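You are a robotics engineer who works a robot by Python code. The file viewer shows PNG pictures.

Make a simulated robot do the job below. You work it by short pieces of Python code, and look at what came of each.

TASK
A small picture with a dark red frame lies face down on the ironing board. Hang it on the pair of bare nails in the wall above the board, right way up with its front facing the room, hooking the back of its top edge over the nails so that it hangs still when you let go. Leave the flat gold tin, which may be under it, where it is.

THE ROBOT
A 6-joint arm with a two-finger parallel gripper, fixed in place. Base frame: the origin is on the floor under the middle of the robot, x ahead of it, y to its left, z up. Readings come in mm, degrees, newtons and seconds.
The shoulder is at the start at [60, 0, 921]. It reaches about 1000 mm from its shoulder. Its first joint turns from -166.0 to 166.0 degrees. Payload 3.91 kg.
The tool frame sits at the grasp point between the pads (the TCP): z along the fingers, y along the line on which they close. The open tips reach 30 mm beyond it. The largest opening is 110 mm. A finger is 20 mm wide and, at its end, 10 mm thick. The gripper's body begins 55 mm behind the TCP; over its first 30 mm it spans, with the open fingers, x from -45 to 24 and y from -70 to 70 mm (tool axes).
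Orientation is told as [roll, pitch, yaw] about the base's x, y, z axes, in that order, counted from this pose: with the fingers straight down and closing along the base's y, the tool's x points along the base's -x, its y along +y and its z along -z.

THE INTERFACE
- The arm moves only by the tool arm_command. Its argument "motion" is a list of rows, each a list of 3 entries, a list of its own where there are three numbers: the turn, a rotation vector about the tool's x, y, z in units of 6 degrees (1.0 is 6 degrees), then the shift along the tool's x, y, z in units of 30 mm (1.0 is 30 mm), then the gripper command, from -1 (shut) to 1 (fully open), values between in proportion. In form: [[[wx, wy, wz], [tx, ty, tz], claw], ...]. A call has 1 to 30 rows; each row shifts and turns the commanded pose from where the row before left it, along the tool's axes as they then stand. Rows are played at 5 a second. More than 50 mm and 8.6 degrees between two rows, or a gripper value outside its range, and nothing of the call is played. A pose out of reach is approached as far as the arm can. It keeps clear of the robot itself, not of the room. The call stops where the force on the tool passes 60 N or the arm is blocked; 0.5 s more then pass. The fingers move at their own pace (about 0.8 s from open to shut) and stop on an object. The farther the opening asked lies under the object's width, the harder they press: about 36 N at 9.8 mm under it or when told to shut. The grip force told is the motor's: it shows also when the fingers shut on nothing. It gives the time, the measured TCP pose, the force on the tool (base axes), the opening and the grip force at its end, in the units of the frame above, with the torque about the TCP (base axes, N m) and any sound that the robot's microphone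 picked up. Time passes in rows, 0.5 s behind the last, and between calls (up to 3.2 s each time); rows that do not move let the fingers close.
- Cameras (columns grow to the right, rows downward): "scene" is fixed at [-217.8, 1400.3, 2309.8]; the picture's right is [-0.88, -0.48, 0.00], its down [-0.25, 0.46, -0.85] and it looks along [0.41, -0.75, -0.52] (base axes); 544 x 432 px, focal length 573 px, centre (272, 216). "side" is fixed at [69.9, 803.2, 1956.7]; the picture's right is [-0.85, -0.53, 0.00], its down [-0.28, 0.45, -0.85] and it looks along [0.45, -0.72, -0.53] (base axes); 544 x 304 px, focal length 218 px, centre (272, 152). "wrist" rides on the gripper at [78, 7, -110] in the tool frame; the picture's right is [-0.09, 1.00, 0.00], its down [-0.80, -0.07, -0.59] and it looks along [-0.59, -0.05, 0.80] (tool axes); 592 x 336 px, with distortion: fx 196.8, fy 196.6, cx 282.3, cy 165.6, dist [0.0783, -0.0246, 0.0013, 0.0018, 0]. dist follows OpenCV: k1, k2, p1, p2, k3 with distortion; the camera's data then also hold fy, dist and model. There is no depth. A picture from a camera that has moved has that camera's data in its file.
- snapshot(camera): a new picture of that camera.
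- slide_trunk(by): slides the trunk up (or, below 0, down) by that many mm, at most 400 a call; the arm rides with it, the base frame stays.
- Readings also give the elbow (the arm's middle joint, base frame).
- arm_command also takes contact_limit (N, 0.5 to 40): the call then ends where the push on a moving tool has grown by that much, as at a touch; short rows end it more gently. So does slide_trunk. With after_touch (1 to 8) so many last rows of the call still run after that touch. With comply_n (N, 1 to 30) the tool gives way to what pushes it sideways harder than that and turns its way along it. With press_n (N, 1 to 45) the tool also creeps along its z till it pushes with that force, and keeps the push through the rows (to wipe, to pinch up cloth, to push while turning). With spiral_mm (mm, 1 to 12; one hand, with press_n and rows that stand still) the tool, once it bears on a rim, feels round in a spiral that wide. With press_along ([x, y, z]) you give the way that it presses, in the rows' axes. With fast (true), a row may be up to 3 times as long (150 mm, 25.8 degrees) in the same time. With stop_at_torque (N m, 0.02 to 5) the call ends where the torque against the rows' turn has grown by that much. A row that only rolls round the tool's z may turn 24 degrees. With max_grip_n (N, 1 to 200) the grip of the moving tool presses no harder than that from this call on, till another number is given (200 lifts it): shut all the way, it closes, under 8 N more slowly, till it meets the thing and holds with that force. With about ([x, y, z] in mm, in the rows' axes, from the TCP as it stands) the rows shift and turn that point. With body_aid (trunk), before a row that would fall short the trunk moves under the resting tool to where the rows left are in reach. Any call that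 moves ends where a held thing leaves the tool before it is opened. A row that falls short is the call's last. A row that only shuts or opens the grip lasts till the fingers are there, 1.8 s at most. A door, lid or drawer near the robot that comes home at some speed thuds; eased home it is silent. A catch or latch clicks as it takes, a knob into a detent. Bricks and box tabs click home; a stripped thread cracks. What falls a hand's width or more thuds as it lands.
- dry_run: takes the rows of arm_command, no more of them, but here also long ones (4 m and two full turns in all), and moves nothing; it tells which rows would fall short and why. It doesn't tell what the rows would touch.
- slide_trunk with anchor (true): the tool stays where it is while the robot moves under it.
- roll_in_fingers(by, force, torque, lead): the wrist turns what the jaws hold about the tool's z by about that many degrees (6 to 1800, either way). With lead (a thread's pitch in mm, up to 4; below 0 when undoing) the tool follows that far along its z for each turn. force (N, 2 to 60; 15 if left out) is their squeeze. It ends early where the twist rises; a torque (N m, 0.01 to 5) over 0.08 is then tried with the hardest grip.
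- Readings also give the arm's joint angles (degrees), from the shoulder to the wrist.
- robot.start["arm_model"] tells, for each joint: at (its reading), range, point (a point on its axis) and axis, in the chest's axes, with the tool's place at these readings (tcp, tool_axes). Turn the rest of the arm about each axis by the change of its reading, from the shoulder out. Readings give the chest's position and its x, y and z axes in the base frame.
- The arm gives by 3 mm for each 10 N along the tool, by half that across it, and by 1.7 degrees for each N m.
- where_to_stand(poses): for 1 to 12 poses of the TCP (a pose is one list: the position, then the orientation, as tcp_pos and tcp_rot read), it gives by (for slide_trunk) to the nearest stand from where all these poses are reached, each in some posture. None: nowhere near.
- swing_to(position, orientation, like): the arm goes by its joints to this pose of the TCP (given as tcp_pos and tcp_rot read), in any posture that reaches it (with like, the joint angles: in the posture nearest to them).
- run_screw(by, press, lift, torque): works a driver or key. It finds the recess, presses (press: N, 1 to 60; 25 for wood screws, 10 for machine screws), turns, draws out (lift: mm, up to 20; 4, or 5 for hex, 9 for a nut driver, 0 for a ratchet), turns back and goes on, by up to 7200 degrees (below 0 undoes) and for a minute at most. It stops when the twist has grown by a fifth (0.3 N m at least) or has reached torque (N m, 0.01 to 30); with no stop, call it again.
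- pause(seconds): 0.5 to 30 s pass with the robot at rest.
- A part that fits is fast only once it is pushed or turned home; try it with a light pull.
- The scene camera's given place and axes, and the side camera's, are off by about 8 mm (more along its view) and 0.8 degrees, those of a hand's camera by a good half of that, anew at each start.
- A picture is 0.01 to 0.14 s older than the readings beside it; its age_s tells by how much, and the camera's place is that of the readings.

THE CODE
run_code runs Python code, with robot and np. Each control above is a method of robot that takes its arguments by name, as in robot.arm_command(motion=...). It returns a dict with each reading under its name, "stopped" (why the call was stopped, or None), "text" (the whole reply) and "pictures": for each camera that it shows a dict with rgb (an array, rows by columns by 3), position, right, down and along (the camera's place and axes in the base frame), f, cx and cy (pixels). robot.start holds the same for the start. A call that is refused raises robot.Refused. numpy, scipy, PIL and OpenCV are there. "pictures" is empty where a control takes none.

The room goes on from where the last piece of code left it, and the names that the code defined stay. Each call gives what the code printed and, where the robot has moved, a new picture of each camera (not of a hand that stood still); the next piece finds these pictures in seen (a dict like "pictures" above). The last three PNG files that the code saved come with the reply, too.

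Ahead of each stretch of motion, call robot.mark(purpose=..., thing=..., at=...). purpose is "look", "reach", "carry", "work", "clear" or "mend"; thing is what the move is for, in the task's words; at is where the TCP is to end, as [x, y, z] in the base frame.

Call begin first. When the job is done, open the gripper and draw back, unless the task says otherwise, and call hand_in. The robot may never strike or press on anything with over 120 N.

Request:
begin()

```text
The code runs in /workdir/runs/start0.
clock: 0.0
tcp_pos: [380.0, -270.6, 1248.7]
tcp_rot: [0.0, 0.0, 0.0]
wrist_force: [0.1, -0.3, 0.3]
wrist_torque: [0.03, 0.02, 0.01]
finger_gap: 110.3
finger_force: 0.1
joint angles: [31.1, 15.2, 0.0, 50.1, 0.0, 114.6, -31.1]
elbow: [118.2, -30.3, 1348.4]
trunk travel left (down, up): [-336.0, 204.0]
chest position: [0.1, -0.0, 921.2]
chest axes: [[1.0, 0.0, -0.0004], [0.0, 1.0, 0.0007], [0.0004, -0.0007, 1.0]]
at 0 s; pictures: scene, wrist, side
```

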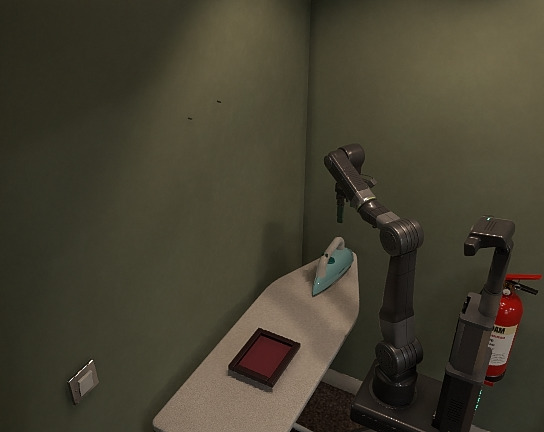

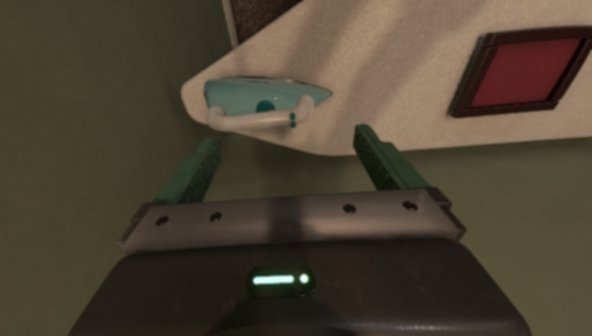

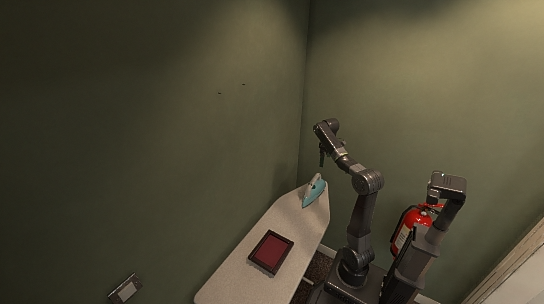

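```python
import numpy as np, cv2
from PIL import Image
S=robot.start
print({k:v for k,v in S.items() if k not in('pictures',)})
for k,p in S['pictures'].items():
    print(k,{a:b for a,b in p.items() if a!='rgb'})
def crop(p,box,sc,name,gain=1.0,gamma=1.0):
    im=p['rgb'] if isinstance(p,dict) else p
    x0,y0,x1,y1=box
    c=im[y0:y1,x0:x1].astype(np.float32)
    c=cv2.resize(c,None,fx=sc,fy=sc,interpolation=cv2.INTER_CUBIC)
    c=np.clip(c*gain/255,0,1)**gamma*255
    Image.fromarray(c.astype(np.uint8)).save(name)
P=S['pictures']
crop(P['scene'],(210,310,320,410),9,'a.png',1.3,0.7)
crop(P['wrist'],(430,10,592,130),6,'b.png',1.3,0.7)
crop(P['side'],(235,220,305,285),13,'c.png',1.3,0.7)
```

```text
{'stopped': None, 'text': 'clock: 0.0\ntcp_pos: [380.0, -270.6, 1248.7]\ntcp_rot: [0.0, 0.0, 0.0]\nwrist_force: [0.1, -0.3, 0.3]\nwrist_torque: [0.03, 0.02, 0.01]\nfinger_gap: 110.3\nfinger_force: 0.1\njoint angles: [31.1, 15.2, 0.0, 50.1, 0.0, 114.6, -31.1]\nelbow: [118.2, -30.3, 1348.4]\ntrunk travel left (down, up): [-336.0, 204.0]\nchest position: [0.1, -0.0, 921.2]\nchest axes: [[1.0, 0.0, -0.0004], [0.0, 1.0, 0.0007], [0.0004, -0.0007, 1.0]]', 'clock': 0.0, 'tcp_pos': [380.0, -270.6, 1248.7], 'tcp_rot': [0.0, 0.0, 0.0], 'wrist_force': [0.1, -0.3, 0.3], 'wrist_torque': [0.03, 0.02, 0.01], 'finger_gap': 110.3, 'finger_force': 0.1, 'joint angles': [31.1, 15.2, 0.0, 50.1, 0.0, 114.6, -31.1], 'elbow': [118.2, -30.3, 1348.4], 'trunk travel left (down, up)': [-336.0, 204.0], 'chest position': [0.1, -0.0, 921.2], 'chest axes': [[1.0, 0.0, -0.0004], [0.0, 1.0, 0.0007], [0.0004, -0.0007, 1.0]], 'arm_model': {'at': [31.15, 15.24, 0.0, 50.11, 0.0, 114.65, -31.15], 'range': [[-164.0, 164.0], [-84.0, 118.0], [0.0, 0.0], [2.0, 152.0], [-164.0, 164.0], [-115.0, 115.0], [-172.0, 172.0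]], 'point': [[59.7, 0.5, -179.9], [59.6, 0.6, 0.1], [88.6, -16.8, 124.6], [114.9, -32.6, 428.2], [222.3, -97.5, 430.9], [379.0, -268.3, 533.2], [379.1, -268.3, 463.2]], 'axis': [[0.0004, -0.0007, -1.0], [0.5172, 0.8558, -0.0004], [0.0, 0.0, 0.0], [0.5172, 0.8558, -0.0004], [0.7777, -0.4698, 0.4177], [0.5172, 0.8558, -0.0004], [0.0004, -0.0007, -1.0]], 'slides': [False, False, False, False, False, False, False], 'tcp': [379.1, -268.4, 328.2], 'tool_axes': [[-1.0, 0.0, -0.0004], [0.0, 1.0, -0.0007], [0.0004, -0.0007, -1.0]]}}
scene {'position': array([-217.8, 1400.3, 2309.8]), 'right': array([-0.877 , -0.4804,  0.    ]), 'down': array([-0.2518,  0.4596, -0.8517]), 'along': array([ 0.4092, -0.7469, -0.5241]), 'f': 572.9, 'cx': 272.0, 'cy': 216.0, 'age_s': 0.119}
wrist {'position': array([ 302.4, -263.2, 1357.6]), 'right': array([8.90e-02, 9.96e-01, 5.00e-04]), 'down': array([ 0.8013, -0.0719,  0.5938]), 'along': array([ 0.5916, -0.0524, -0.8046]), 'f': 196.8, 'cx': 282.3, 'cy': 165.6, 'fy': 196.6, 'dist': array([ 0.0783, -0.0246,  0.0013,  0.0018,  0.    ]), 'model': 'radial', 'age_s': 0.101}
side {'position': array([  69.9,  803.2, 1956.7]), 'right': array([-0.8475, -0.5308,  0.    ]), 'down': array([-0.28  ,  0.4471, -0.8495]), 'along': array([ 0.4509, -0.72  , -0.5276]), 'f': 218.4, 'cx': 272.0, 'cy': 152.0, 'age_s': 0.098}
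at 0 s; pictures: a.png, b.png, c.png
```

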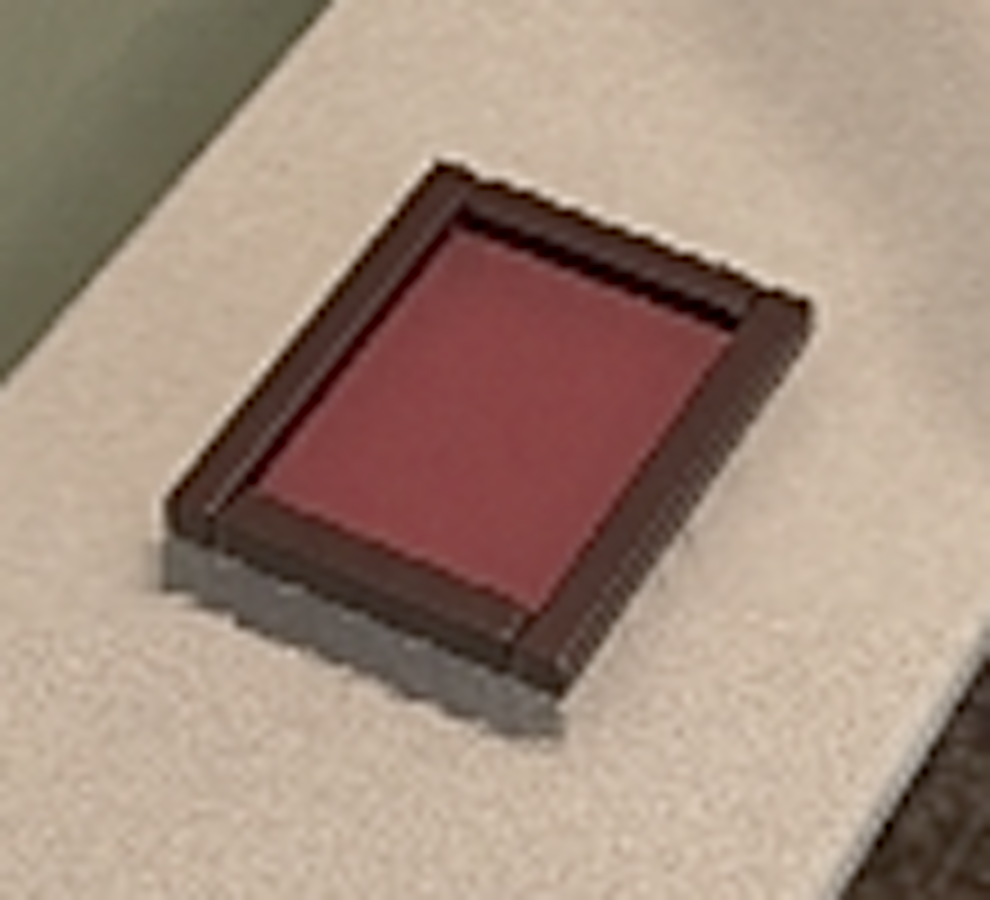

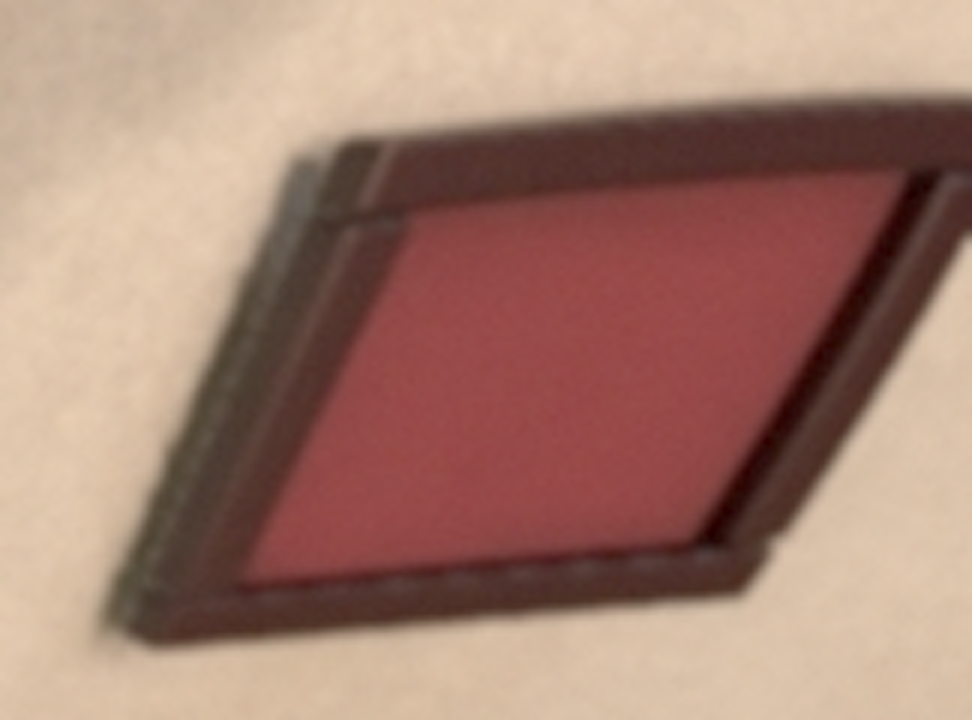

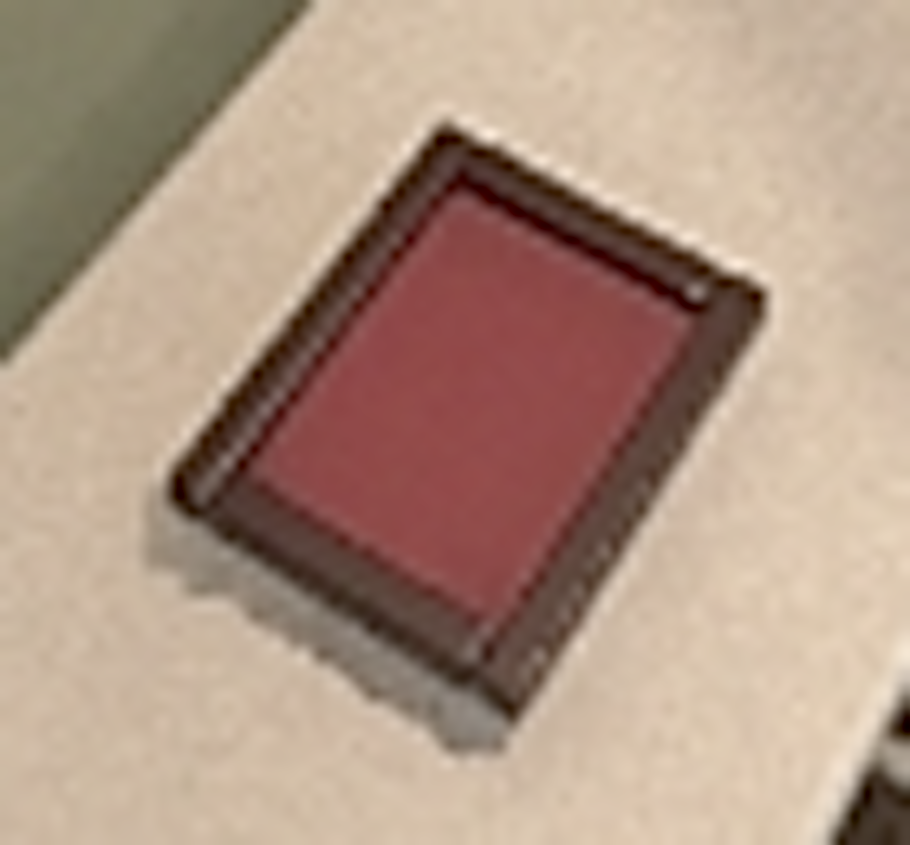

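```python
from scipy.spatial.transform import Rotation as Rot
from scipy.optimize import least_squares
np.set_printoptions(precision=2,suppress=True,linewidth=150)
def ray(p,uv):
    u,v=uv
    if 'dist' in p:
        K=np.array([[p['f'],0,p['cx']],[0,p['fy'],p['cy']],[0,0,1]])
        n=cv2.undistortPointsIter(np.array([[[u,v]]],float),K,np.array(p['dist'],float),None,None,(3,100,1e-9))[0,0]
    else: n=[(u-p['cx'])/p['f'],(v-p['cy'])/p['f']]
    d=n[0]*np.array(p['right'])+n[1]*np.array(p['down'])+np.array(p['along'])
    return np.array(p['position'],float),d/np.linalg.norm(d)
def proj(p,X):
    X=np.atleast_2d(np.array(X,float))-p['position']
    z=X@p['along'];x=X@p['right']/z;y=X@p['down']/z
    if 'dist' in p:
        k1,k2,p1,p2,k3=p['dist'];r2=x*x+y*y;g=1+k1*r2+k2*r2*r2+k3*r2**3
        x,y=x*g+2*p1*x*y+p2*(r2+2*x*x),y*g+p1*(r2+2*y*y)+2*p2*x*y
    return np.c_[p['f']*x+p['cx'],p.get('fy',p['f'])*y+p['cy']]
def tri(obs):
    A=np.zeros((3,3));b=np.zeros(3)
    for p,uv in obs:
        o,d=ray(p,uv);M=np.eye(3)-np.outer(d,d);A+=M;b+=M@o
    X=np.linalg.solve(A,b)
    return X,[proj(p,X)[0]-uv for p,uv in obs]
def onplane(p,uv,ax,val):
    o,d=ray(p,uv);return o+d*(val-o[ax])/d[ax]
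def avg(cam,n=8):
    ims=[]
    for i in range(n):
        r=robot.snapshot(camera=cam);p=r['pictures'][cam];ims.append(p['rgb'].astype(np.float32))
    p=dict(p);p['rgb']=np.mean(ims,0);return p
def un(box,sc,pt): return (box[0]+(pt[0]+.5)/sc-.5,box[1]+(pt[1]+.5)/sc-.5)
sc=lambda *pt:un((210,310),9,pt); wr=lambda *pt:un((430,10),6,pt); sd=lambda *pt:un((235,220),13,pt)
print('far -y wall',tri([(P['scene'],sc(440,158)),(P['side'],sd(443,122)),(P['wrist'],wr(150,645))]))
print('far -y robot',tri([(P['scene'],sc(808,300)),(P['side'],sd(765,288)),(P['wrist'],wr(388,142))]))
print('+y wall',tri([(P['scene'],sc(165,500)),(P['side'],sd(168,478)),(P['wrist'],wr(742,597))]))
r=robot.snapshot(camera='scene');print(r['text'])
A0={c:avg(c) for c in ('scene','side','wrist')}
crop(A0['scene'],(175,88,235,133),16,'a.png',1.8,0.8)
crop(A0['side'],(207,72,257,107),18,'b.png',1.8,0.8)
crop(A0['scene'],(130,200,400,432),4,'c.png',1.3,0.7)
```

```text
far -y wall (array([532.14, 107.41, 923.21]), [array([3.07, 2.91]), array([-0.52, -0.78]), array([0.16, 4.31])])
far -y robot (array([373.31, 107.04, 924.86]), [array([3.15, 2.39]), array([-0.63, -0.97]), array([0.15, 4.83])])
+y wall (array([532.15, 306.8 , 922.28]), [array([3.13, 2.67]), array([-0.66, -0.69]), array([-0.07,  3.97])])
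taken
at 0 s; pictures: a.png, b.png, c.png
```

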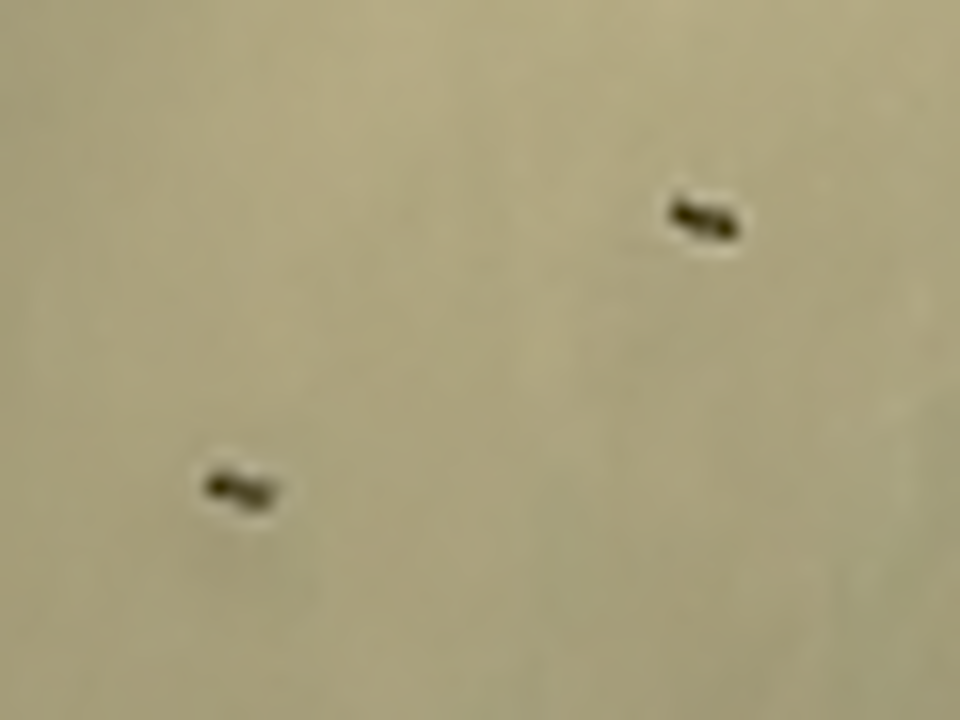

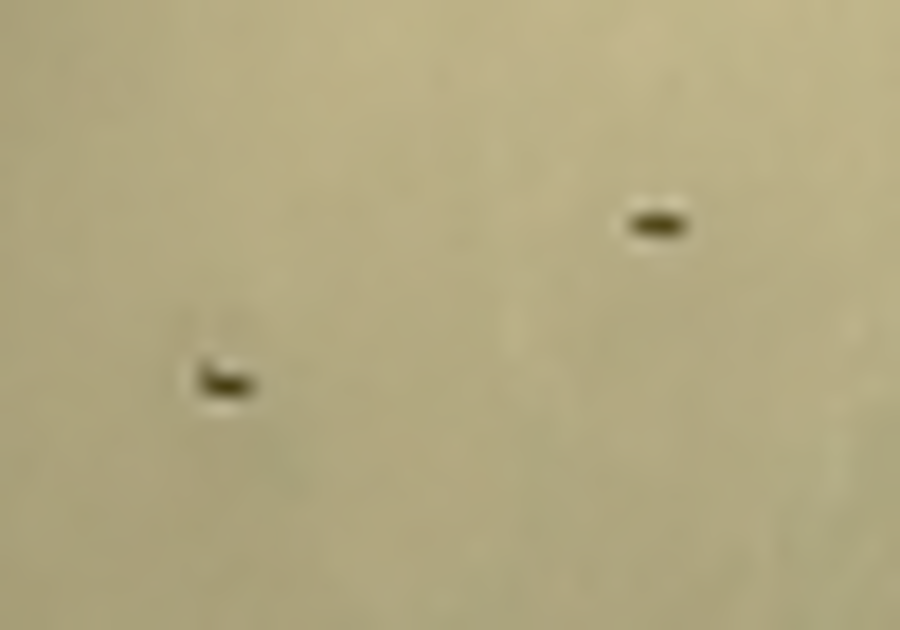

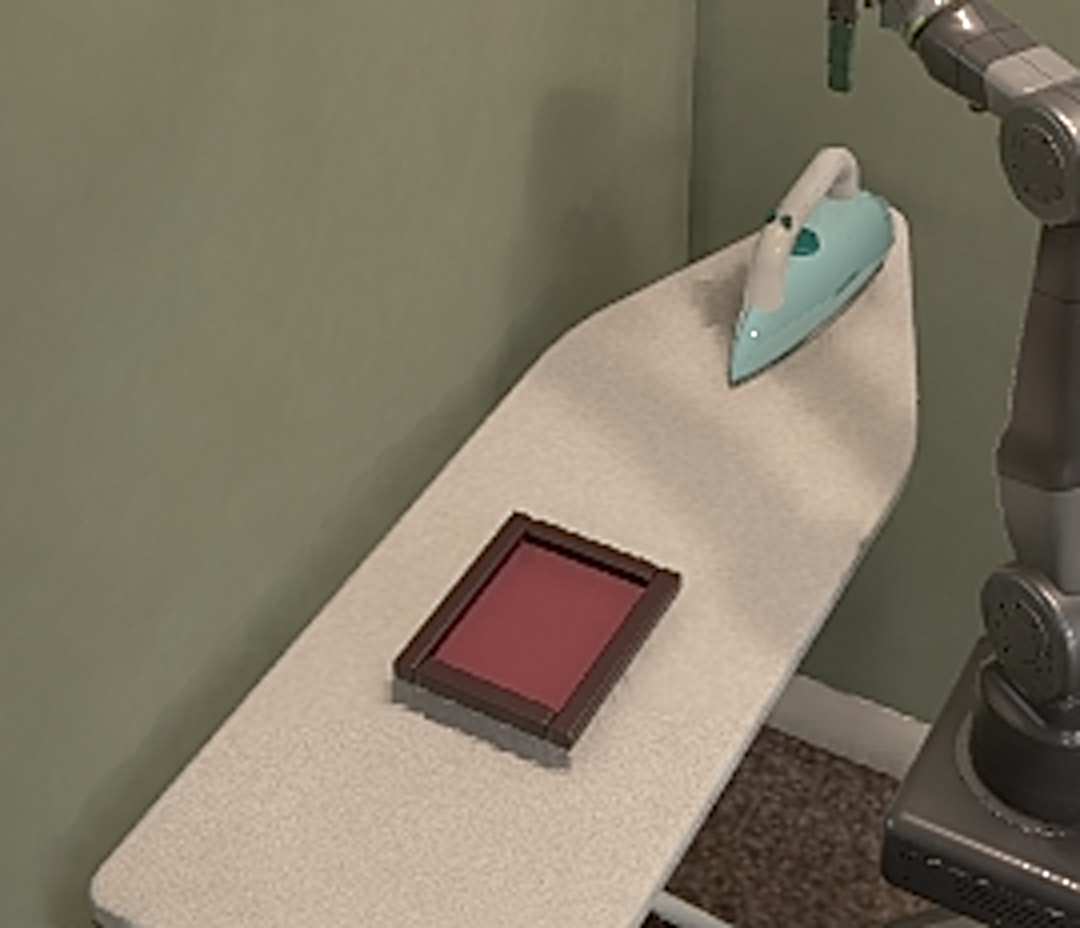

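```python
s2=lambda *pt:un((175,88),16,pt); d2=lambda *pt:un((207,72),18,pt)
print(tri([(P['scene'],s2(703,219)),(P['side'],d2(658,224))]))
print(tri([(P['scene'],s2(240,491)),(P['side'],d2(226,383))]))
for x in (640,660,680,700,720):
    print(x,onplane(P['scene'],s2(703,219),0,x),onplane(P['scene'],s2(240,491),0,x),onplane(P['side'],d2(658,224),0,x),onplane(P['side'],d2(226,383),0,x))
crop(A0['wrist'],(160,0,592,200),3,'a.png',1.3,0.7)
crop(A0['side'],(180,100,460,304),5,'b.png',1.3,0.7)
crop(A0['scene'],(220,320,310,400),12,'c.png',2.0,0.6)
```

```text
(array([ 742.03,   -9.76, 1684.01]), [array([ 0.44, -0.44]), array([-0.3 ,  0.32])])
(array([ 731.92,  158.79, 1687.89]), [array([-0.05,  0.06]), array([ 0.02, -0.01])])
640 [ 640.    142.58 1749.97] [ 640.    278.87 1748.14] [ 640.    111.55 1726.15] [ 640.    248.33 1725.16]
660 [ 660.    113.26 1736.92] [ 660.    252.72 1735.04] [ 660.     87.28 1718.06] [ 660.    228.87 1717.03]
680 [ 680.     83.93 1723.87] [ 680.    226.57 1721.95] [ 680.     63.02 1709.97] [ 680.    209.4  1708.91]
700 [ 700.     54.61 1710.82] [ 700.    200.43 1708.85] [ 700.     38.75 1701.88] [ 700.    189.94 1700.79]
720 [ 720.     25.28 1697.76] [ 720.    174.28 1695.75] [ 720.     14.49 1693.8 ] [ 720.    170.47 1692.66]
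at 0 s; pictures: a.png, b.png, c.png
```

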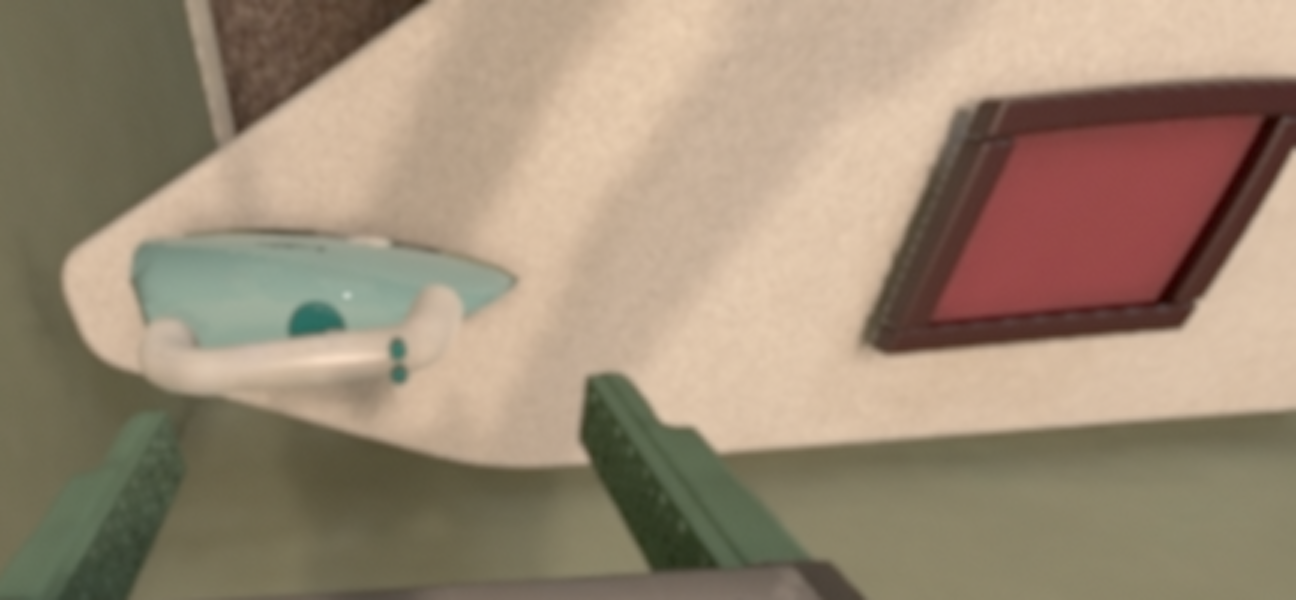

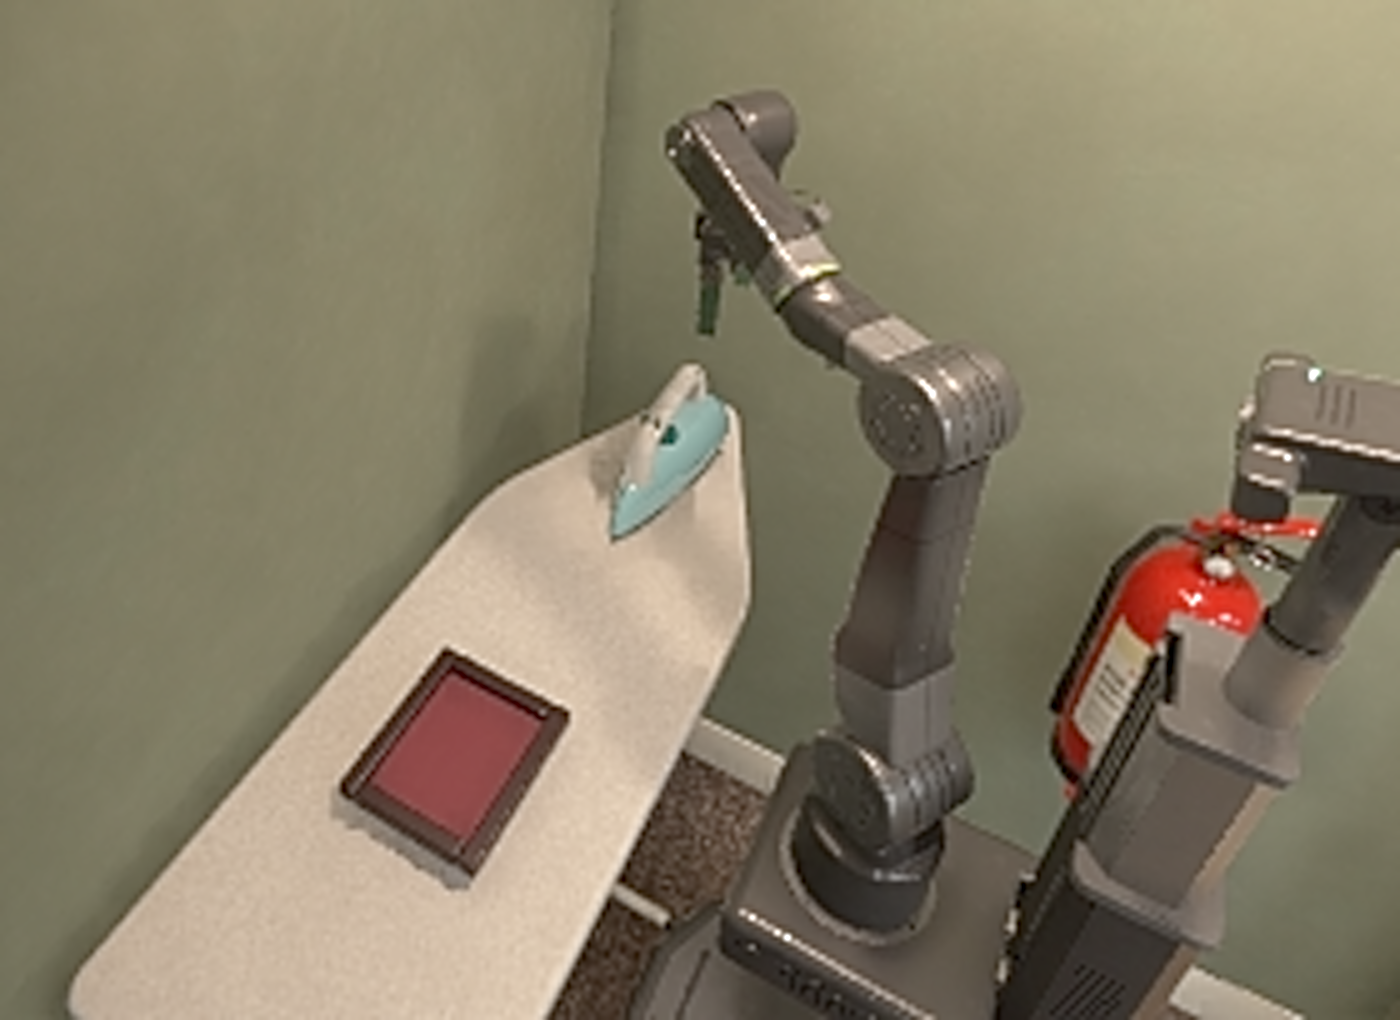

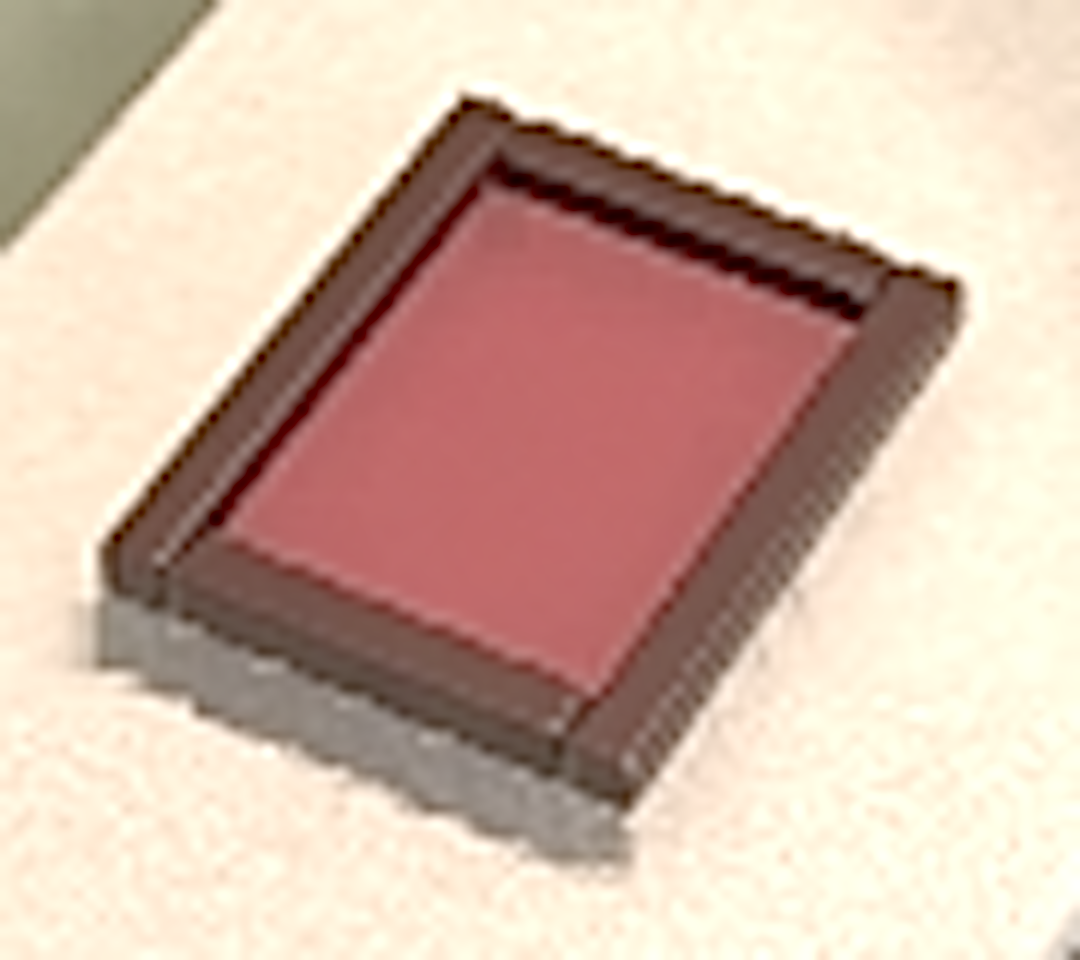

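```python
s3=lambda *pt:un((130,200),4,pt); d3=lambda *pt:un((180,100),5,pt); w3=lambda *pt:un((160,0),3,pt); s4=lambda *pt:un((220,320),12,pt)
print('iron tip',tri([(P['scene'],s3(733,384)),(P['side'],d3(613,540)),(P['wrist'],w3(517,281))]))
for z in (870,885,900):
    print(z)
    print(' scene front',[onplane(P['scene'],s3(*q),2,z) for q in [(636,925),(760,715),(905,475)]])
    print(' scene back',[onplane(P['scene'],s3(*q),2,z) for q in [(100,868),(330,605),(545,352)]])
    print(' side front',[onplane(P['side'],d3(*q),2,z) for q in [(540,1015),(650,812),(745,612)]])
    print(' side back',[onplane(P['side'],d3(*q),2,z) for q in [(85,965),(290,725),(485,497)]])
    print(' wrist back',[onplane(P['wrist'],w3(*q),2,z) for q in [(560,465),(800,451),(1280,411)]])
    print(' shadow',onplane(P['scene'],s4(92,665),2,z),onplane(P['scene'],s4(625,872),2,z),onplane(P['wrist'],wr(296,155),2,z),onplane(P['wrist'],wr(100,630),2,z))
# rectified views of the back of the picture
def rect(p,o,ex,ey,w,h,s,gain=1.5,gamma=.7):
    xs,ys=np.meshgrid(np.arange(int(w*s))/s,np.arange(int(h*s))/s)
    X=np.array(o,float)+xs.reshape(-1,1)*np.array(ex)+ys.reshape(-1,1)*np.array(ey)
    uv=proj(p,X).reshape(*xs.shape,2).astype(np.float32)
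    im=cv2.remap(p['rgb'].astype(np.float32),uv[...,0],uv[...,1],cv2.INTER_CUBIC)
    return (np.clip(im*gain/255,0,1)**gamma*255).astype(np.uint8)
Image.fromarray(np.hstack([rect(A0[c],(580,340,923),(0,-1,0),(-1,0,0),270,260,2.2) for c in A0])).save('a.png')
```

```text
iron tip (array([ 450.13, -163.08,  904.28]), [array([2.61, 2.03]), array([-0.93, -1.01]), array([0.66, 1.84])])
870
 scene front [array([276.01, 395.89, 870.  ]), array([280.5 , 165.37, 870.  ]), array([ 284.22, -164.7 ,  870.  ])]
 scene back [array([658.83, 546.73, 870.  ]), array([659.61, 230.97, 870.  ]), array([ 666.05, -162.16,  870.  ])]
 side front [array([262.46, 364.36, 870.  ]), array([256.39, 136.49, 870.  ]), array([ 262.17, -167.18,  870.  ])]
 side back [array([639.54, 551.45, 870.  ]), array([639.91, 256.26, 870.  ]), array([ 640.15, -168.09,  870.  ])]
 wrist back [array([ 637.86, -104.48,  870.  ]), array([642.25, 113.17, 870.  ]), array([636.1 , 508.87, 870.  ])]
 shadow [554.54 298.66 870.  ] [390.91 291.73 870.  ] [374.62 121.66 870.  ] [539.36 125.21 870.  ]
885
 scene front [array([270.86, 406.35, 885.  ]), array([275.31, 178.23, 885.  ]), array([ 278.99, -148.4 ,  885.  ])]
 scene back [array([649.7 , 555.62, 885.  ]), array([650.47, 243.15, 885.  ]), array([ 656.84, -145.89,  885.  ])]
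 side front [array([259.8 , 370.42, 885.  ]), array([253.82, 145.69, 885.  ]), array([ 259.51, -153.79,  885.  ])]
 side back [array([631.67, 554.93, 885.  ]), array([632.04, 263.81, 885.  ]), array([ 632.28, -154.68,  885.  ])]
 wrist back [array([ 627.54, -109.37,  885.  ]), array([631.79, 101.59, 885.  ]), array([625.84, 485.11, 885.  ])]
 shadow [546.49 310.14 885.  ] [384.57 303.28 885.  ] [372.39 109.82 885.  ] [532.07 113.26 885.  ]
900
 scene front [array([265.72, 416.82, 900.  ]), array([270.12, 191.1 , 900.  ]), array([ 273.76, -132.09,  900.  ])]
 scene back [array([640.57, 564.51, 900.  ]), array([641.33, 255.34, 900.  ]), array([ 647.64, -129.61,  900.  ])]
 side front [array([257.14, 376.48, 900.  ]), array([251.24, 154.89, 900.  ]), array([ 256.86, -140.39,  900.  ])]
 side back [array([623.81, 558.4 , 900.  ]), array([624.17, 271.36, 900.  ]), array([ 624.41, -141.27,  900.  ])]
 wrist back [array([ 617.22, -114.25,  900.  ]), array([621.34,  90.01, 900.  ]), array([615.57, 461.36, 900.  ])]
 shadow [538.45 321.62 900.  ] [378.23 314.83 900.  ] [370.17  97.98 900.  ] [524.78 101.31 900.  ]
at 0 s; pictures: a.png
```

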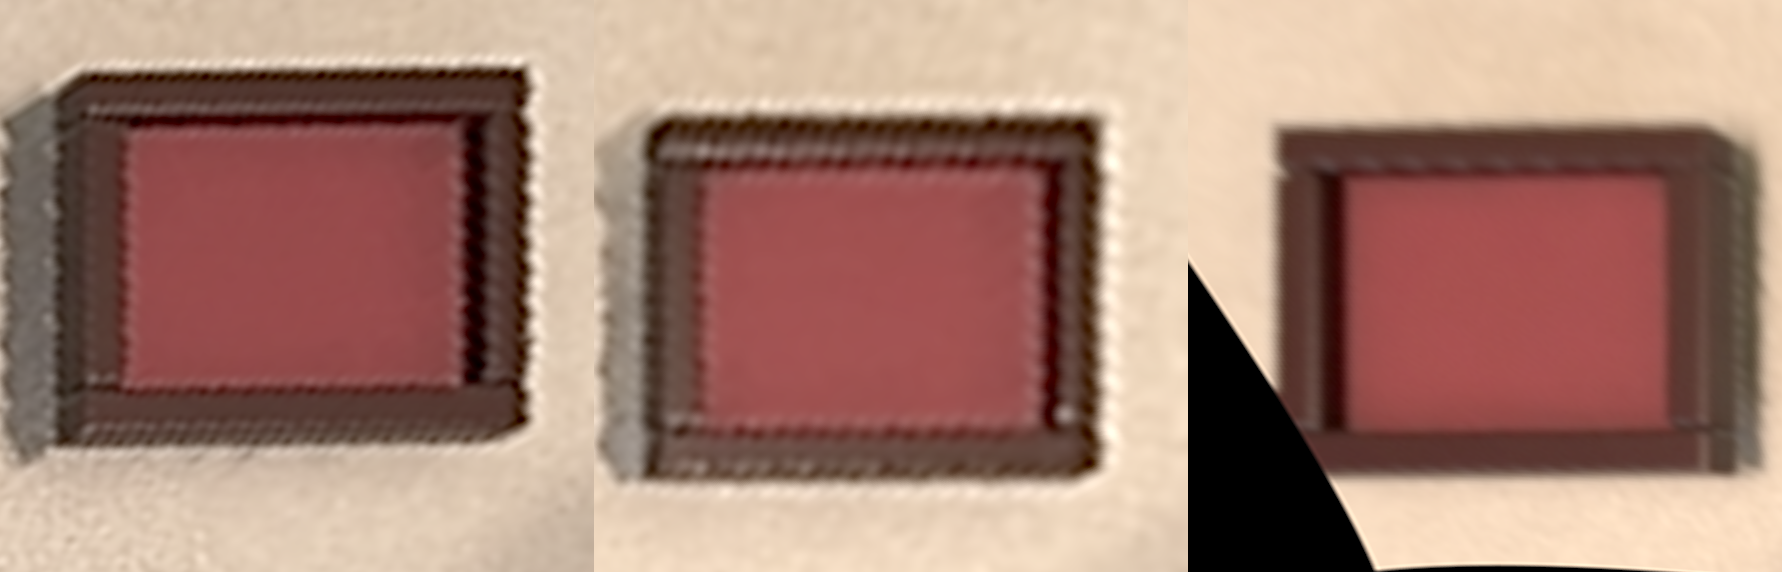

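```python
AM=S['arm_model'];AT=np.array(AM['at']);RNG=np.array(AM['range']);IDX=[0,1,3,4,5,6]
R0=np.diag([-1.,1,-1])
def R_of(rpy): return Rot.from_euler('xyz',rpy,degrees=True).as_matrix()@R0
def rpy_of(R): return Rot.from_matrix(R@R0.T).as_euler('xyz',degrees=True)
CH=np.array(S['chest position'])
def fk(q,ch=None,pts=False):
    ch=CH if ch is None else ch
    R=np.eye(3);t=np.zeros(3);L=[]
    for i in range(7):
        p=np.array(AM['point'][i]);L.append(R@p+t+ch)
        if i==2: continue
        a=np.array(AM['axis'][i]);a=a/np.linalg.norm(a)
        Ri=Rot.from_rotvec(a*np.radians(q[i]-AT[i])).as_matrix()
        t=t+R@(p-Ri@p);R=R@Ri
    X=R@np.array(AM['tcp'])+t+ch;RR=R@np.array(AM['tool_axes']).T
    return (X,RR,np.array(L)) if pts else (X,RR)
def ik(X,R,q0,ch=None):
    def full(v):
        q=np.zeros(7);q[IDX]=v;return q
    def f(v):
        x,r=fk(full(v),ch);return np.r_[x-X,200*Rot.from_matrix(r@R.T).as_rotvec()]
    s=least_squares(f,np.array(q0,float)[IDX]);return full(s.x),np.linalg.norm(s.fun)
def Rzy(z,y):
    z=np.array(z,float);z/=np.linalg.norm(z);y=np.array(y,float);y-=z*(y@z);y/=np.linalg.norm(y);return np.c_[np.cross(y,z),y,z]
def Rg(th,s=1):
    t=np.radians(th);return Rzy([np.cos(t),0,-np.sin(t)],s*np.array([np.sin(t),0,np.cos(t)]))
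def Rh(ph,s=1):
    t=np.radians(ph);return Rzy([np.sin(t),0,np.cos(t)],s*np.array([np.cos(t),0,-np.sin(t)]))
for s in (1,-1):
    print('case',s)
    q=[-60,20,0,130,-60,-60,0]
    for X,R in [((370,207,945),Rg(15,s)),((320,207,945),Rg(15,s)),((310,207,1020),Rg(30,s)),((330,207,1080),Rg(45,s)),((400,207,1100),Rg(0,s)),((450,180,1350),Rg(-45,s))]:
        q,e=ik(np.array(X,float),R,q);print(X,q,round(e,2),rpy_of(R))
    for q0 in ([0,20,0,60,0,-60,90],):
        print('hang',ik(np.array([630,140,1570.]),Rh(22,s),q0),rpy_of(Rh(22,s)))
```

```text
case 1
(370, 207, 945) [-64.15  18.16   0.   121.16  80.18 -61.89  48.35] 0.0 [ 75.   0. -90.]
(320, 207, 945) [-73.93  16.31   0.   123.79  87.6  -68.26  48.46] 0.0 [ 75.   0. -90.]
(310, 207, 1020) [-63.62  -4.82   0.   114.25 113.91 -58.03   5.34] 0.0 [ 60.   0. -90.]
(330, 207, 1080) [-46.26  -9.13   0.   102.92 142.85 -57.68 -31.45] 0.0 [ 45.   0. -90.]
(400, 207, 1100) [-60.22   2.13   0.   112.46  76.63 -63.15  27.83] 0.0 [ 90.   0. -90.]
(450, 180, 1350) [-46.44   1.26   0.    98.8   33.3  -69.14  40.23] 0.0 [135.   0. -90.]
hang (array([ -22.9 ,   26.52,    0.  ,   45.61,   10.69,  -52.2 , -117.98]), np.float64(1.5656989338160973e-09)) [-158.    0.   90.]
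case -1
(370, 207, 945) [ -53.17   22.08    0.    139.82 -121.29   64.77   74.08] 0.0 [-75.   0.  90.]
(320, 207, 945) [ -68.1    20.67    0.    143.55 -107.14   69.67   74.43] 0.0 [-75.   0.  90.]
(310, 207, 1020) [-75.07  -1.53   0.   132.67 -74.64  60.17  33.05] 0.0 [-60.   0.  90.]
(330, 207, 1080) [-69.03  -7.15   0.   115.85 -48.26  62.17  -0.83] 0.0 [-45.   0.  90.]
(400, 207, 1100) [ -48.65    5.19    0.    130.49 -122.18   62.5    53.79] 0.0 [-90.   0.  90.]
(450, 180, 1350) [ -24.41    2.4     0.    107.11 -161.62   68.23   65.21] 0.0 [-135.    0.   90.]
hang (array([-22.89,  26.51,   0.  ,  45.62,  10.68, -52.2 ,  62.04]), np.float64(8.338201537710147e-13)) [158.   0. -90.]
at 0 s; pictures: none, as the robot has not moved
```

```python
q0=np.array(S['joint angles'])
for X,th in [((310,205,1060),22),((300,205,1040),20)]:
    q1,e=ik(np.array(X,float),Rg(th),[-60,0,0,110,90,-60,20]);print(X,q1,e,rpy_of(Rg(th)))
    a=np.array(S['tcp_pos']);b=np.array(X,float);u=(b-a)/np.linalg.norm(b-a)
    for t in np.linspace(0,1,11):
        x,R,L=fk(q0+(q1-q0)*t,pts=True);d=x-a
        print(round(t,1),x,'z',R[:,2],'wrist',L[5],'elb',L[3],'dev',round(np.linalg.norm(d-u*(d@u))))
print(robot.where_to_stand(poses=[[310,205,1060,*rpy_of(Rg(22))],[320,207,945,*rpy_of(Rg(15))],[375,207,945,*rpy_of(Rg(15))],[630,140,1590,*rpy_of(Rh(22))]]))
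```

```text
(310, 205, 1060) [-68.32  -7.37   0.   112.91 107.37 -64.49   7.35] 3.434518130080325e-10 [ 68.   0. -90.]
0.0 [ 379.41 -268.1  1249.75] z [ 0. -0. -1.] wrist [ 379.   -267.82 1454.75] elb [ 114.77  -32.4  1349.44] dev 2
0.1 [ 474.14 -187.52 1225.32] z [ 0.29  0.09 -0.95] wrist [ 415.34 -205.38 1420.89] elb [ 103.93  -16.26 1351.64] dev 105
0.2 [ 541.27  -81.4  1217.99] z [ 0.51  0.26 -0.82] wrist [ 436.81 -135.68 1385.82] elb [  89.57   -5.04 1353.16] dev 190
0.3 [ 574.21   29.78 1224.23] z [ 0.65  0.45 -0.61] wrist [ 441.6   -62.72 1350.25] elb [  73.12    0.61 1354.02] dev 248
0.4 [ 576.56  127.75 1236.23] z [ 0.72  0.58 -0.38] wrist [ 429.14    8.99 1314.9 ] elb [  56.12    0.39 1354.22] dev 280
0.5 [ 557.26  201.57 1244.  ] z [ 0.77  0.62 -0.18] wrist [ 400.27   74.87 1280.41] elb [  40.11   -5.64 1353.74] dev 290
0.6 [ 524.93  248.25 1238.36] z [ 0.82  0.57 -0.04] wrist [ 357.19  130.74 1247.37] elb [  26.59  -17.03 1352.6 ] dev 277
0.7 [ 484.05  269.8  1213.88] z [ 0.88  0.47 -0.01] wrist [ 303.24  173.24 1216.22] elb [  16.92  -33.   1350.8 ] dev 240
0.8 [ 434.94  269.18 1170.92] z [ 0.94  0.34 -0.08] wrist [ 242.62  200.14 1187.3 ] elb [  12.23  -52.48 1348.33] dev 179
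0.9 [ 376.52  247.63 1115.93] z [ 0.96  0.18 -0.22] wrist [ 179.96  210.55 1160.79] elb [  13.37  -74.12 1345.2 ] dev 96
1.0 [ 310.  205. 1060.] z [ 0.93  0.   -0.37] wrist [ 119.9   204.97 1136.72] elb [  20.88  -96.42 1341.42] dev 0
(300, 205, 1040) [-72.64  -4.79   0.   115.93 103.68 -67.35  15.34] 3.7143840520868163e-10 [ 70.   0. -90.]
0.0 [ 379.41 -268.1  1249.75] z [ 0. -0. -1.] wrist [ 379.   -267.82 1454.75] elb [ 114.77  -32.4  1349.44] dev 2
0.1 [ 476.59 -186.21 1221.54] z [ 0.28  0.08 -0.96] wrist [ 419.15 -203.63 1417.55] elb [ 105.86  -16.61 1351.42] dev 109
0.2 [ 544.91  -77.48 1209.54] z [ 0.5   0.26 -0.83] wrist [ 442.95 -131.03 1379.13] elb [  93.47   -5.28 1352.87] dev 197
0.3 [ 577.76   37.03 1210.45] z [ 0.63  0.45 -0.63] wrist [ 448.3   -54.72 1340.25] elb [  78.96    0.92 1353.8 ] dev 256
0.4 [ 578.84  138.56 1216.85] z [ 0.7   0.58 -0.41] wrist [ 434.66   20.08 1301.7 ] elb [  63.79    1.69 1354.21] dev 289
0.5 [ 557.21  215.67 1219.31] z [ 0.75  0.62 -0.22] wrist [ 403.13   88.11 1264.2 ] elb [  49.46   -2.92 1354.1 ] dev 297
0.6 [ 521.55  264.61 1209.4 ] z [ 0.81  0.58 -0.09] wrist [ 356.38  144.69 1228.38] elb [  37.4   -12.48 1353.46] dev 281
0.7 [ 476.77  286.41 1182.57] z [ 0.87  0.49 -0.06] wrist [ 298.38  186.14 1194.76] elb [  28.9   -26.23 1352.3 ] dev 241
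0.8 [ 424.18  283.07 1140.01] z [ 0.93  0.36 -0.12] wrist [ 234.03  210.2  1163.7 ] elb [  25.03  -43.12 1350.62] dev 177
0.9 [ 364.31  255.63 1088.79] z [ 0.95  0.19 -0.23] wrist [ 168.63  216.17 1135.44] elb [  26.58  -61.85 1348.42] dev 94
1.0 [ 300.  205. 1040.] z [ 0.94 -0.   -0.34] wrist [ 107.34  204.96 1110.04] elb [  33.99  -80.94 1345.7 ] dev 0
{'stopped': None, 'text': 'by: None', 'by': None, 'pictures': {}}
at 0 s; pictures: scene, wrist, side
```

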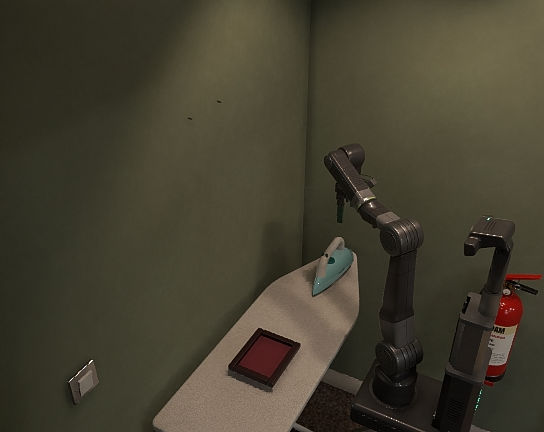

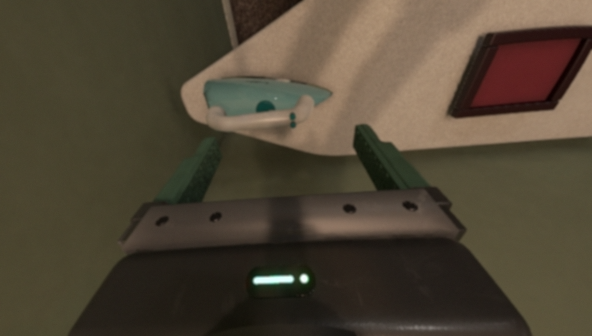

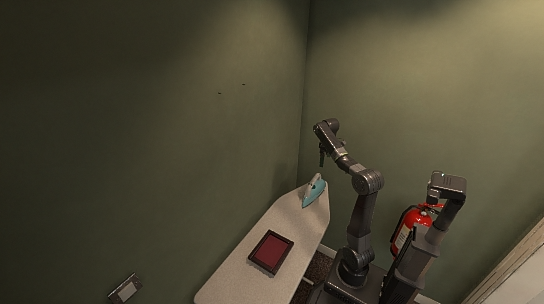

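```python
def wts(*ps): return robot.where_to_stand(poses=[[*map(float,X),*map(float,rpy_of(R))] for X,R in ps])['by']
for s in (1,-1):
    for nm,X,R in [('look',(310,205,1060),Rg(22,s)),('pre',(320,207,945),Rg(15,s)),('pre20',(325,207,950),Rg(20,s)),('pre25',(325,207,950),Rg(25,s)),('grasp',(375,207,945),Rg(15,s)),('grasp20',(375,207,945),Rg(20,s)),('lift',(400,207,1100),Rg(0,s)),('mid',(450,180,1350),Rg(-45,s)),('hang',(630,140,1590),Rh(22,s))]:
        print(s,nm,wts((X,R)))
```

```text
1 look 0.0
1 pre -100.0
1 pre20 0.0
1 pre25 0.0
1 grasp 0.0
1 grasp20 0.0
1 lift 0.0
1 mid 0.0
1 hang 100.0
-1 look 0.0
-1 pre -100.0
-1 pre20 0.0
-1 pre25 0.0
-1 grasp 0.0
-1 grasp20 0.0
-1 lift 0.0
-1 mid 0.0
-1 hang 100.0
at 0 s; pictures: scene, wrist, side
```

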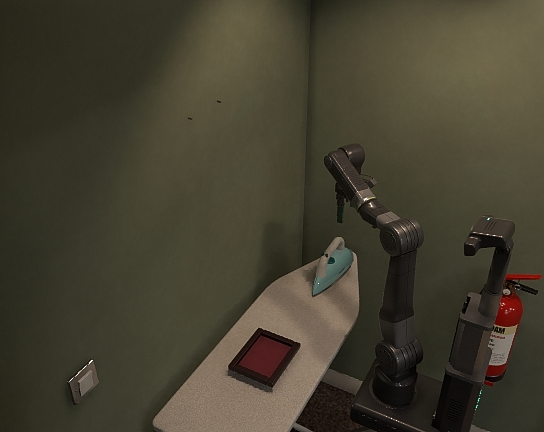

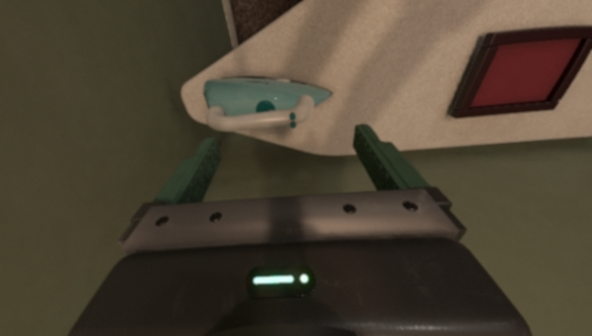

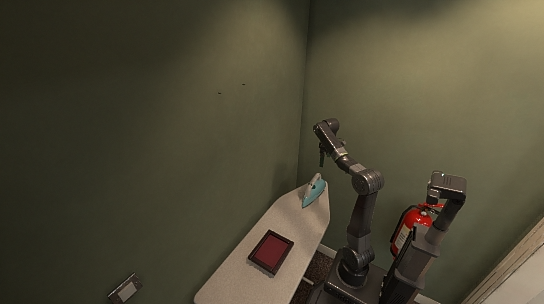

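```python
def pathdev(q0,q1,pr=False):
    a=fk(q0)[0];b=fk(q1)[0];u=(b-a)/np.linalg.norm(b-a);m=0
    for t in np.linspace(0,1,11):
        x,R,L=fk(q0+(q1-q0)*t,pts=True);d=x-a;dv=np.linalg.norm(d-u*(d@u));m=max(m,dv)
        if pr: print(round(t,1),x,'z',R[:,2],'wrist',L[5],'elb',L[3],'dev',round(dv))
    return m
Rs=R_of(S['tcp_rot']);pw=P['wrist']
CAM_T=Rs.T@(pw['position']-np.array(S['tcp_pos']));CAM_R=Rs.T@np.c_[pw['right'],pw['down'],pw['along']]
print(CAM_T,CAM_R)
def camat(X,R):
    p=dict(pw);p['position']=np.array(X)+R@CAM_T;M=R@CAM_R;p['right'],p['down'],p['along']=M.T;return p
corn=np.array([[368,107,923],[368,307,923],[528,307,923],[528,107,923.]])
for X in [(350,170,1070),(340,190,1050)]:
  for j5 in (-15,-25,-35):
    def f(v):
        x,R=fk([v[0],v[1],0,v[2],85,j5,v[3]]);return np.r_[x-X,100*(R[2,0]+0.15)]
    s=least_squares(f,[-40,-10,120,10]).x;q1=np.array([s[0],s[1],0,s[2],85,j5,s[3]]);x,R=fk(q1)
    print(X,q1,'z',R[:,2],'x',R[:,0],'dev',round(pathdev(q0,q1)),proj(camat(x,R),corn).round().tolist())
```

```text
[  77.6    7.4 -108.9] [[-0.09 -0.8  -0.59]
 [ 1.   -0.07 -0.05]
 [-0.   -0.59  0.8 ]]
(350, 170, 1070) [-40.27 -18.37   0.   122.57  85.   -15.    -0.25] z [ 0.89  0.41 -0.21] x [-0.45  0.88 -0.15] dev 164 [[115.0, 199.0], [109.0, -70.0], [219.0, 35.0], [210.0, 166.0]]
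(350, 170, 1070) [-46.12 -17.21   0.   122.49  85.   -25.     2.28] z [ 0.92  0.35 -0.2 ] x [-0.38  0.91 -0.15] dev 180 [[119.0, 197.0], [92.0, -85.0], [213.0, 21.0], [211.0, 159.0]]
(350, 170, 1070) [-51.67 -15.39   0.   122.19  85.   -35.     5.05] z [ 0.94  0.27 -0.19] x [-0.3   0.94 -0.15] dev 195 [[122.0, 195.0], [73.0, -99.0], [206.0, 4.0], [210.0, 151.0]]
(340, 190, 1050) [-43.99 -16.07   0.   123.32  85.   -15.     0.47] z [ 0.85  0.46 -0.26] x [-0.51  0.85 -0.15] dev 172 [[145.0, 217.0], [164.0, -15.0], [243.0, 65.0], [226.0, 184.0]]
(340, 190, 1050) [-49.81 -14.84   0.   123.25  85.   -25.     3.57] z [ 0.88  0.39 -0.25] x [-0.44  0.89 -0.15] dev 188 [[150.0, 214.0], [151.0, -27.0], [239.0, 52.0], [227.0, 175.0]]
(340, 190, 1050) [-55.32 -12.92   0.   122.97  85.   -35.     6.91] z [ 0.92  0.32 -0.23] x [-0.36  0.92 -0.15] dev 203 [[154.0, 210.0], [136.0, -41.0], [234.0, 38.0], [228.0, 167.0]]
at 0 s; pictures: none, as the robot has not moved
```

```python
q1=np.array([-49.8,-14.8,0,123.2,85,-25,3.6]);pathdev(q0,q1,True)
X1,R1=fk(q1)
robot.mark(purpose="reach",thing="small picture with a dark red frame",at=[375,207,945])
r=robot.swing_to(position=X1.tolist(),orientation=rpy_of(R1).tolist(),like=q1.tolist());print(r['text'])
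A1={c:avg(c) for c in ('scene','side','wrist')};r1=r
crop(A1['wrist'],(0,0,400,336),3.5,'a.png',1.3,0.7)
```

```text
0.0 [ 379.41 -268.1  1249.75] z [ 0. -0. -1.] wrist [ 379.   -267.82 1454.75] elb [ 114.77  -32.4  1349.44] dev 0
0.1 [ 445.66 -200.72 1222.08] z [ 0.21  0.07 -0.98] wrist [ 402.69 -214.77 1422.04] elb [  98.21  -15.5  1352.22] dev 72
0.2 [ 493.82 -117.38 1202.69] z [ 0.38  0.2  -0.9 ] wrist [ 414.94 -158.23 1387.44] elb [  78.29   -4.08 1353.81] dev 127
0.3 [ 520.07  -28.64 1190.95] z [ 0.51  0.35 -0.78] wrist [ 415.03 -100.88 1351.48] elb [  56.3     1.3  1354.22] dev 165
0.4 [ 525.03   55.11 1184.41] z [ 0.6   0.49 -0.64] wrist [ 402.91  -45.58 1314.69] elb [  33.64    0.34 1353.45] dev 184
0.5 [ 512.53  125.65 1179.22] z [ 0.65  0.59 -0.48] wrist [ 379.29    4.82 1277.56] elb [  11.7    -6.97 1351.49] dev 188
0.6 [ 487.75  177.98 1170.9 ] z [ 0.69  0.64 -0.34] wrist [ 345.62   47.71 1240.58] elb [  -8.13  -20.36 1348.37] dev 177
0.7 [ 455.48  210.1  1155.42] z [ 0.74  0.63 -0.24] wrist [ 303.99   80.88 1204.17] elb [ -24.54  -39.27 1344.08] dev 154
0.8 [ 419.09  222.14 1130.1 ] z [ 0.79  0.58 -0.19] wrist [ 257.01  102.71 1168.7 ] elb [ -36.36  -62.89 1338.63] dev 116
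0.9 [ 380.38  215.14 1094.41] z [ 0.84  0.5  -0.2 ] wrist [ 207.63  112.28 1134.44] elb [ -42.61  -90.19 1332.05] dev 65
1.0 [ 340.22  190.22 1050.22] z [ 0.88  0.39 -0.25] wrist [ 158.96  109.44 1101.62] elb [ -42.52 -119.94 1324.34] dev 0
clock: 3.9
tcp_pos: [340.1, 189.5, 1050.6]
tcp_rot: [75.5, -8.4, -63.6]
wrist_force: [0.1, 0.4, -0.5]
wrist_torque: [0.02, 0.01, 0.03]
finger_gap: 110.3
finger_force: 0.1
joint angles: [-49.9, -14.9, 0.0, 123.3, 84.6, -24.9, 4.1]
elbow: [-39.0, -120.1, 1325.3]
trunk travel left (down, up): [-336.0, 204.0]
chest position: [-1.0, 0.2, 920.4]
chest axes: [[1.0, 0.0, 0.0005], [0.0, 1.0, 0.0], [-0.0005, 0.0, 1.0]]
at 4 s; pictures: scene, wrist, side, a.png
```

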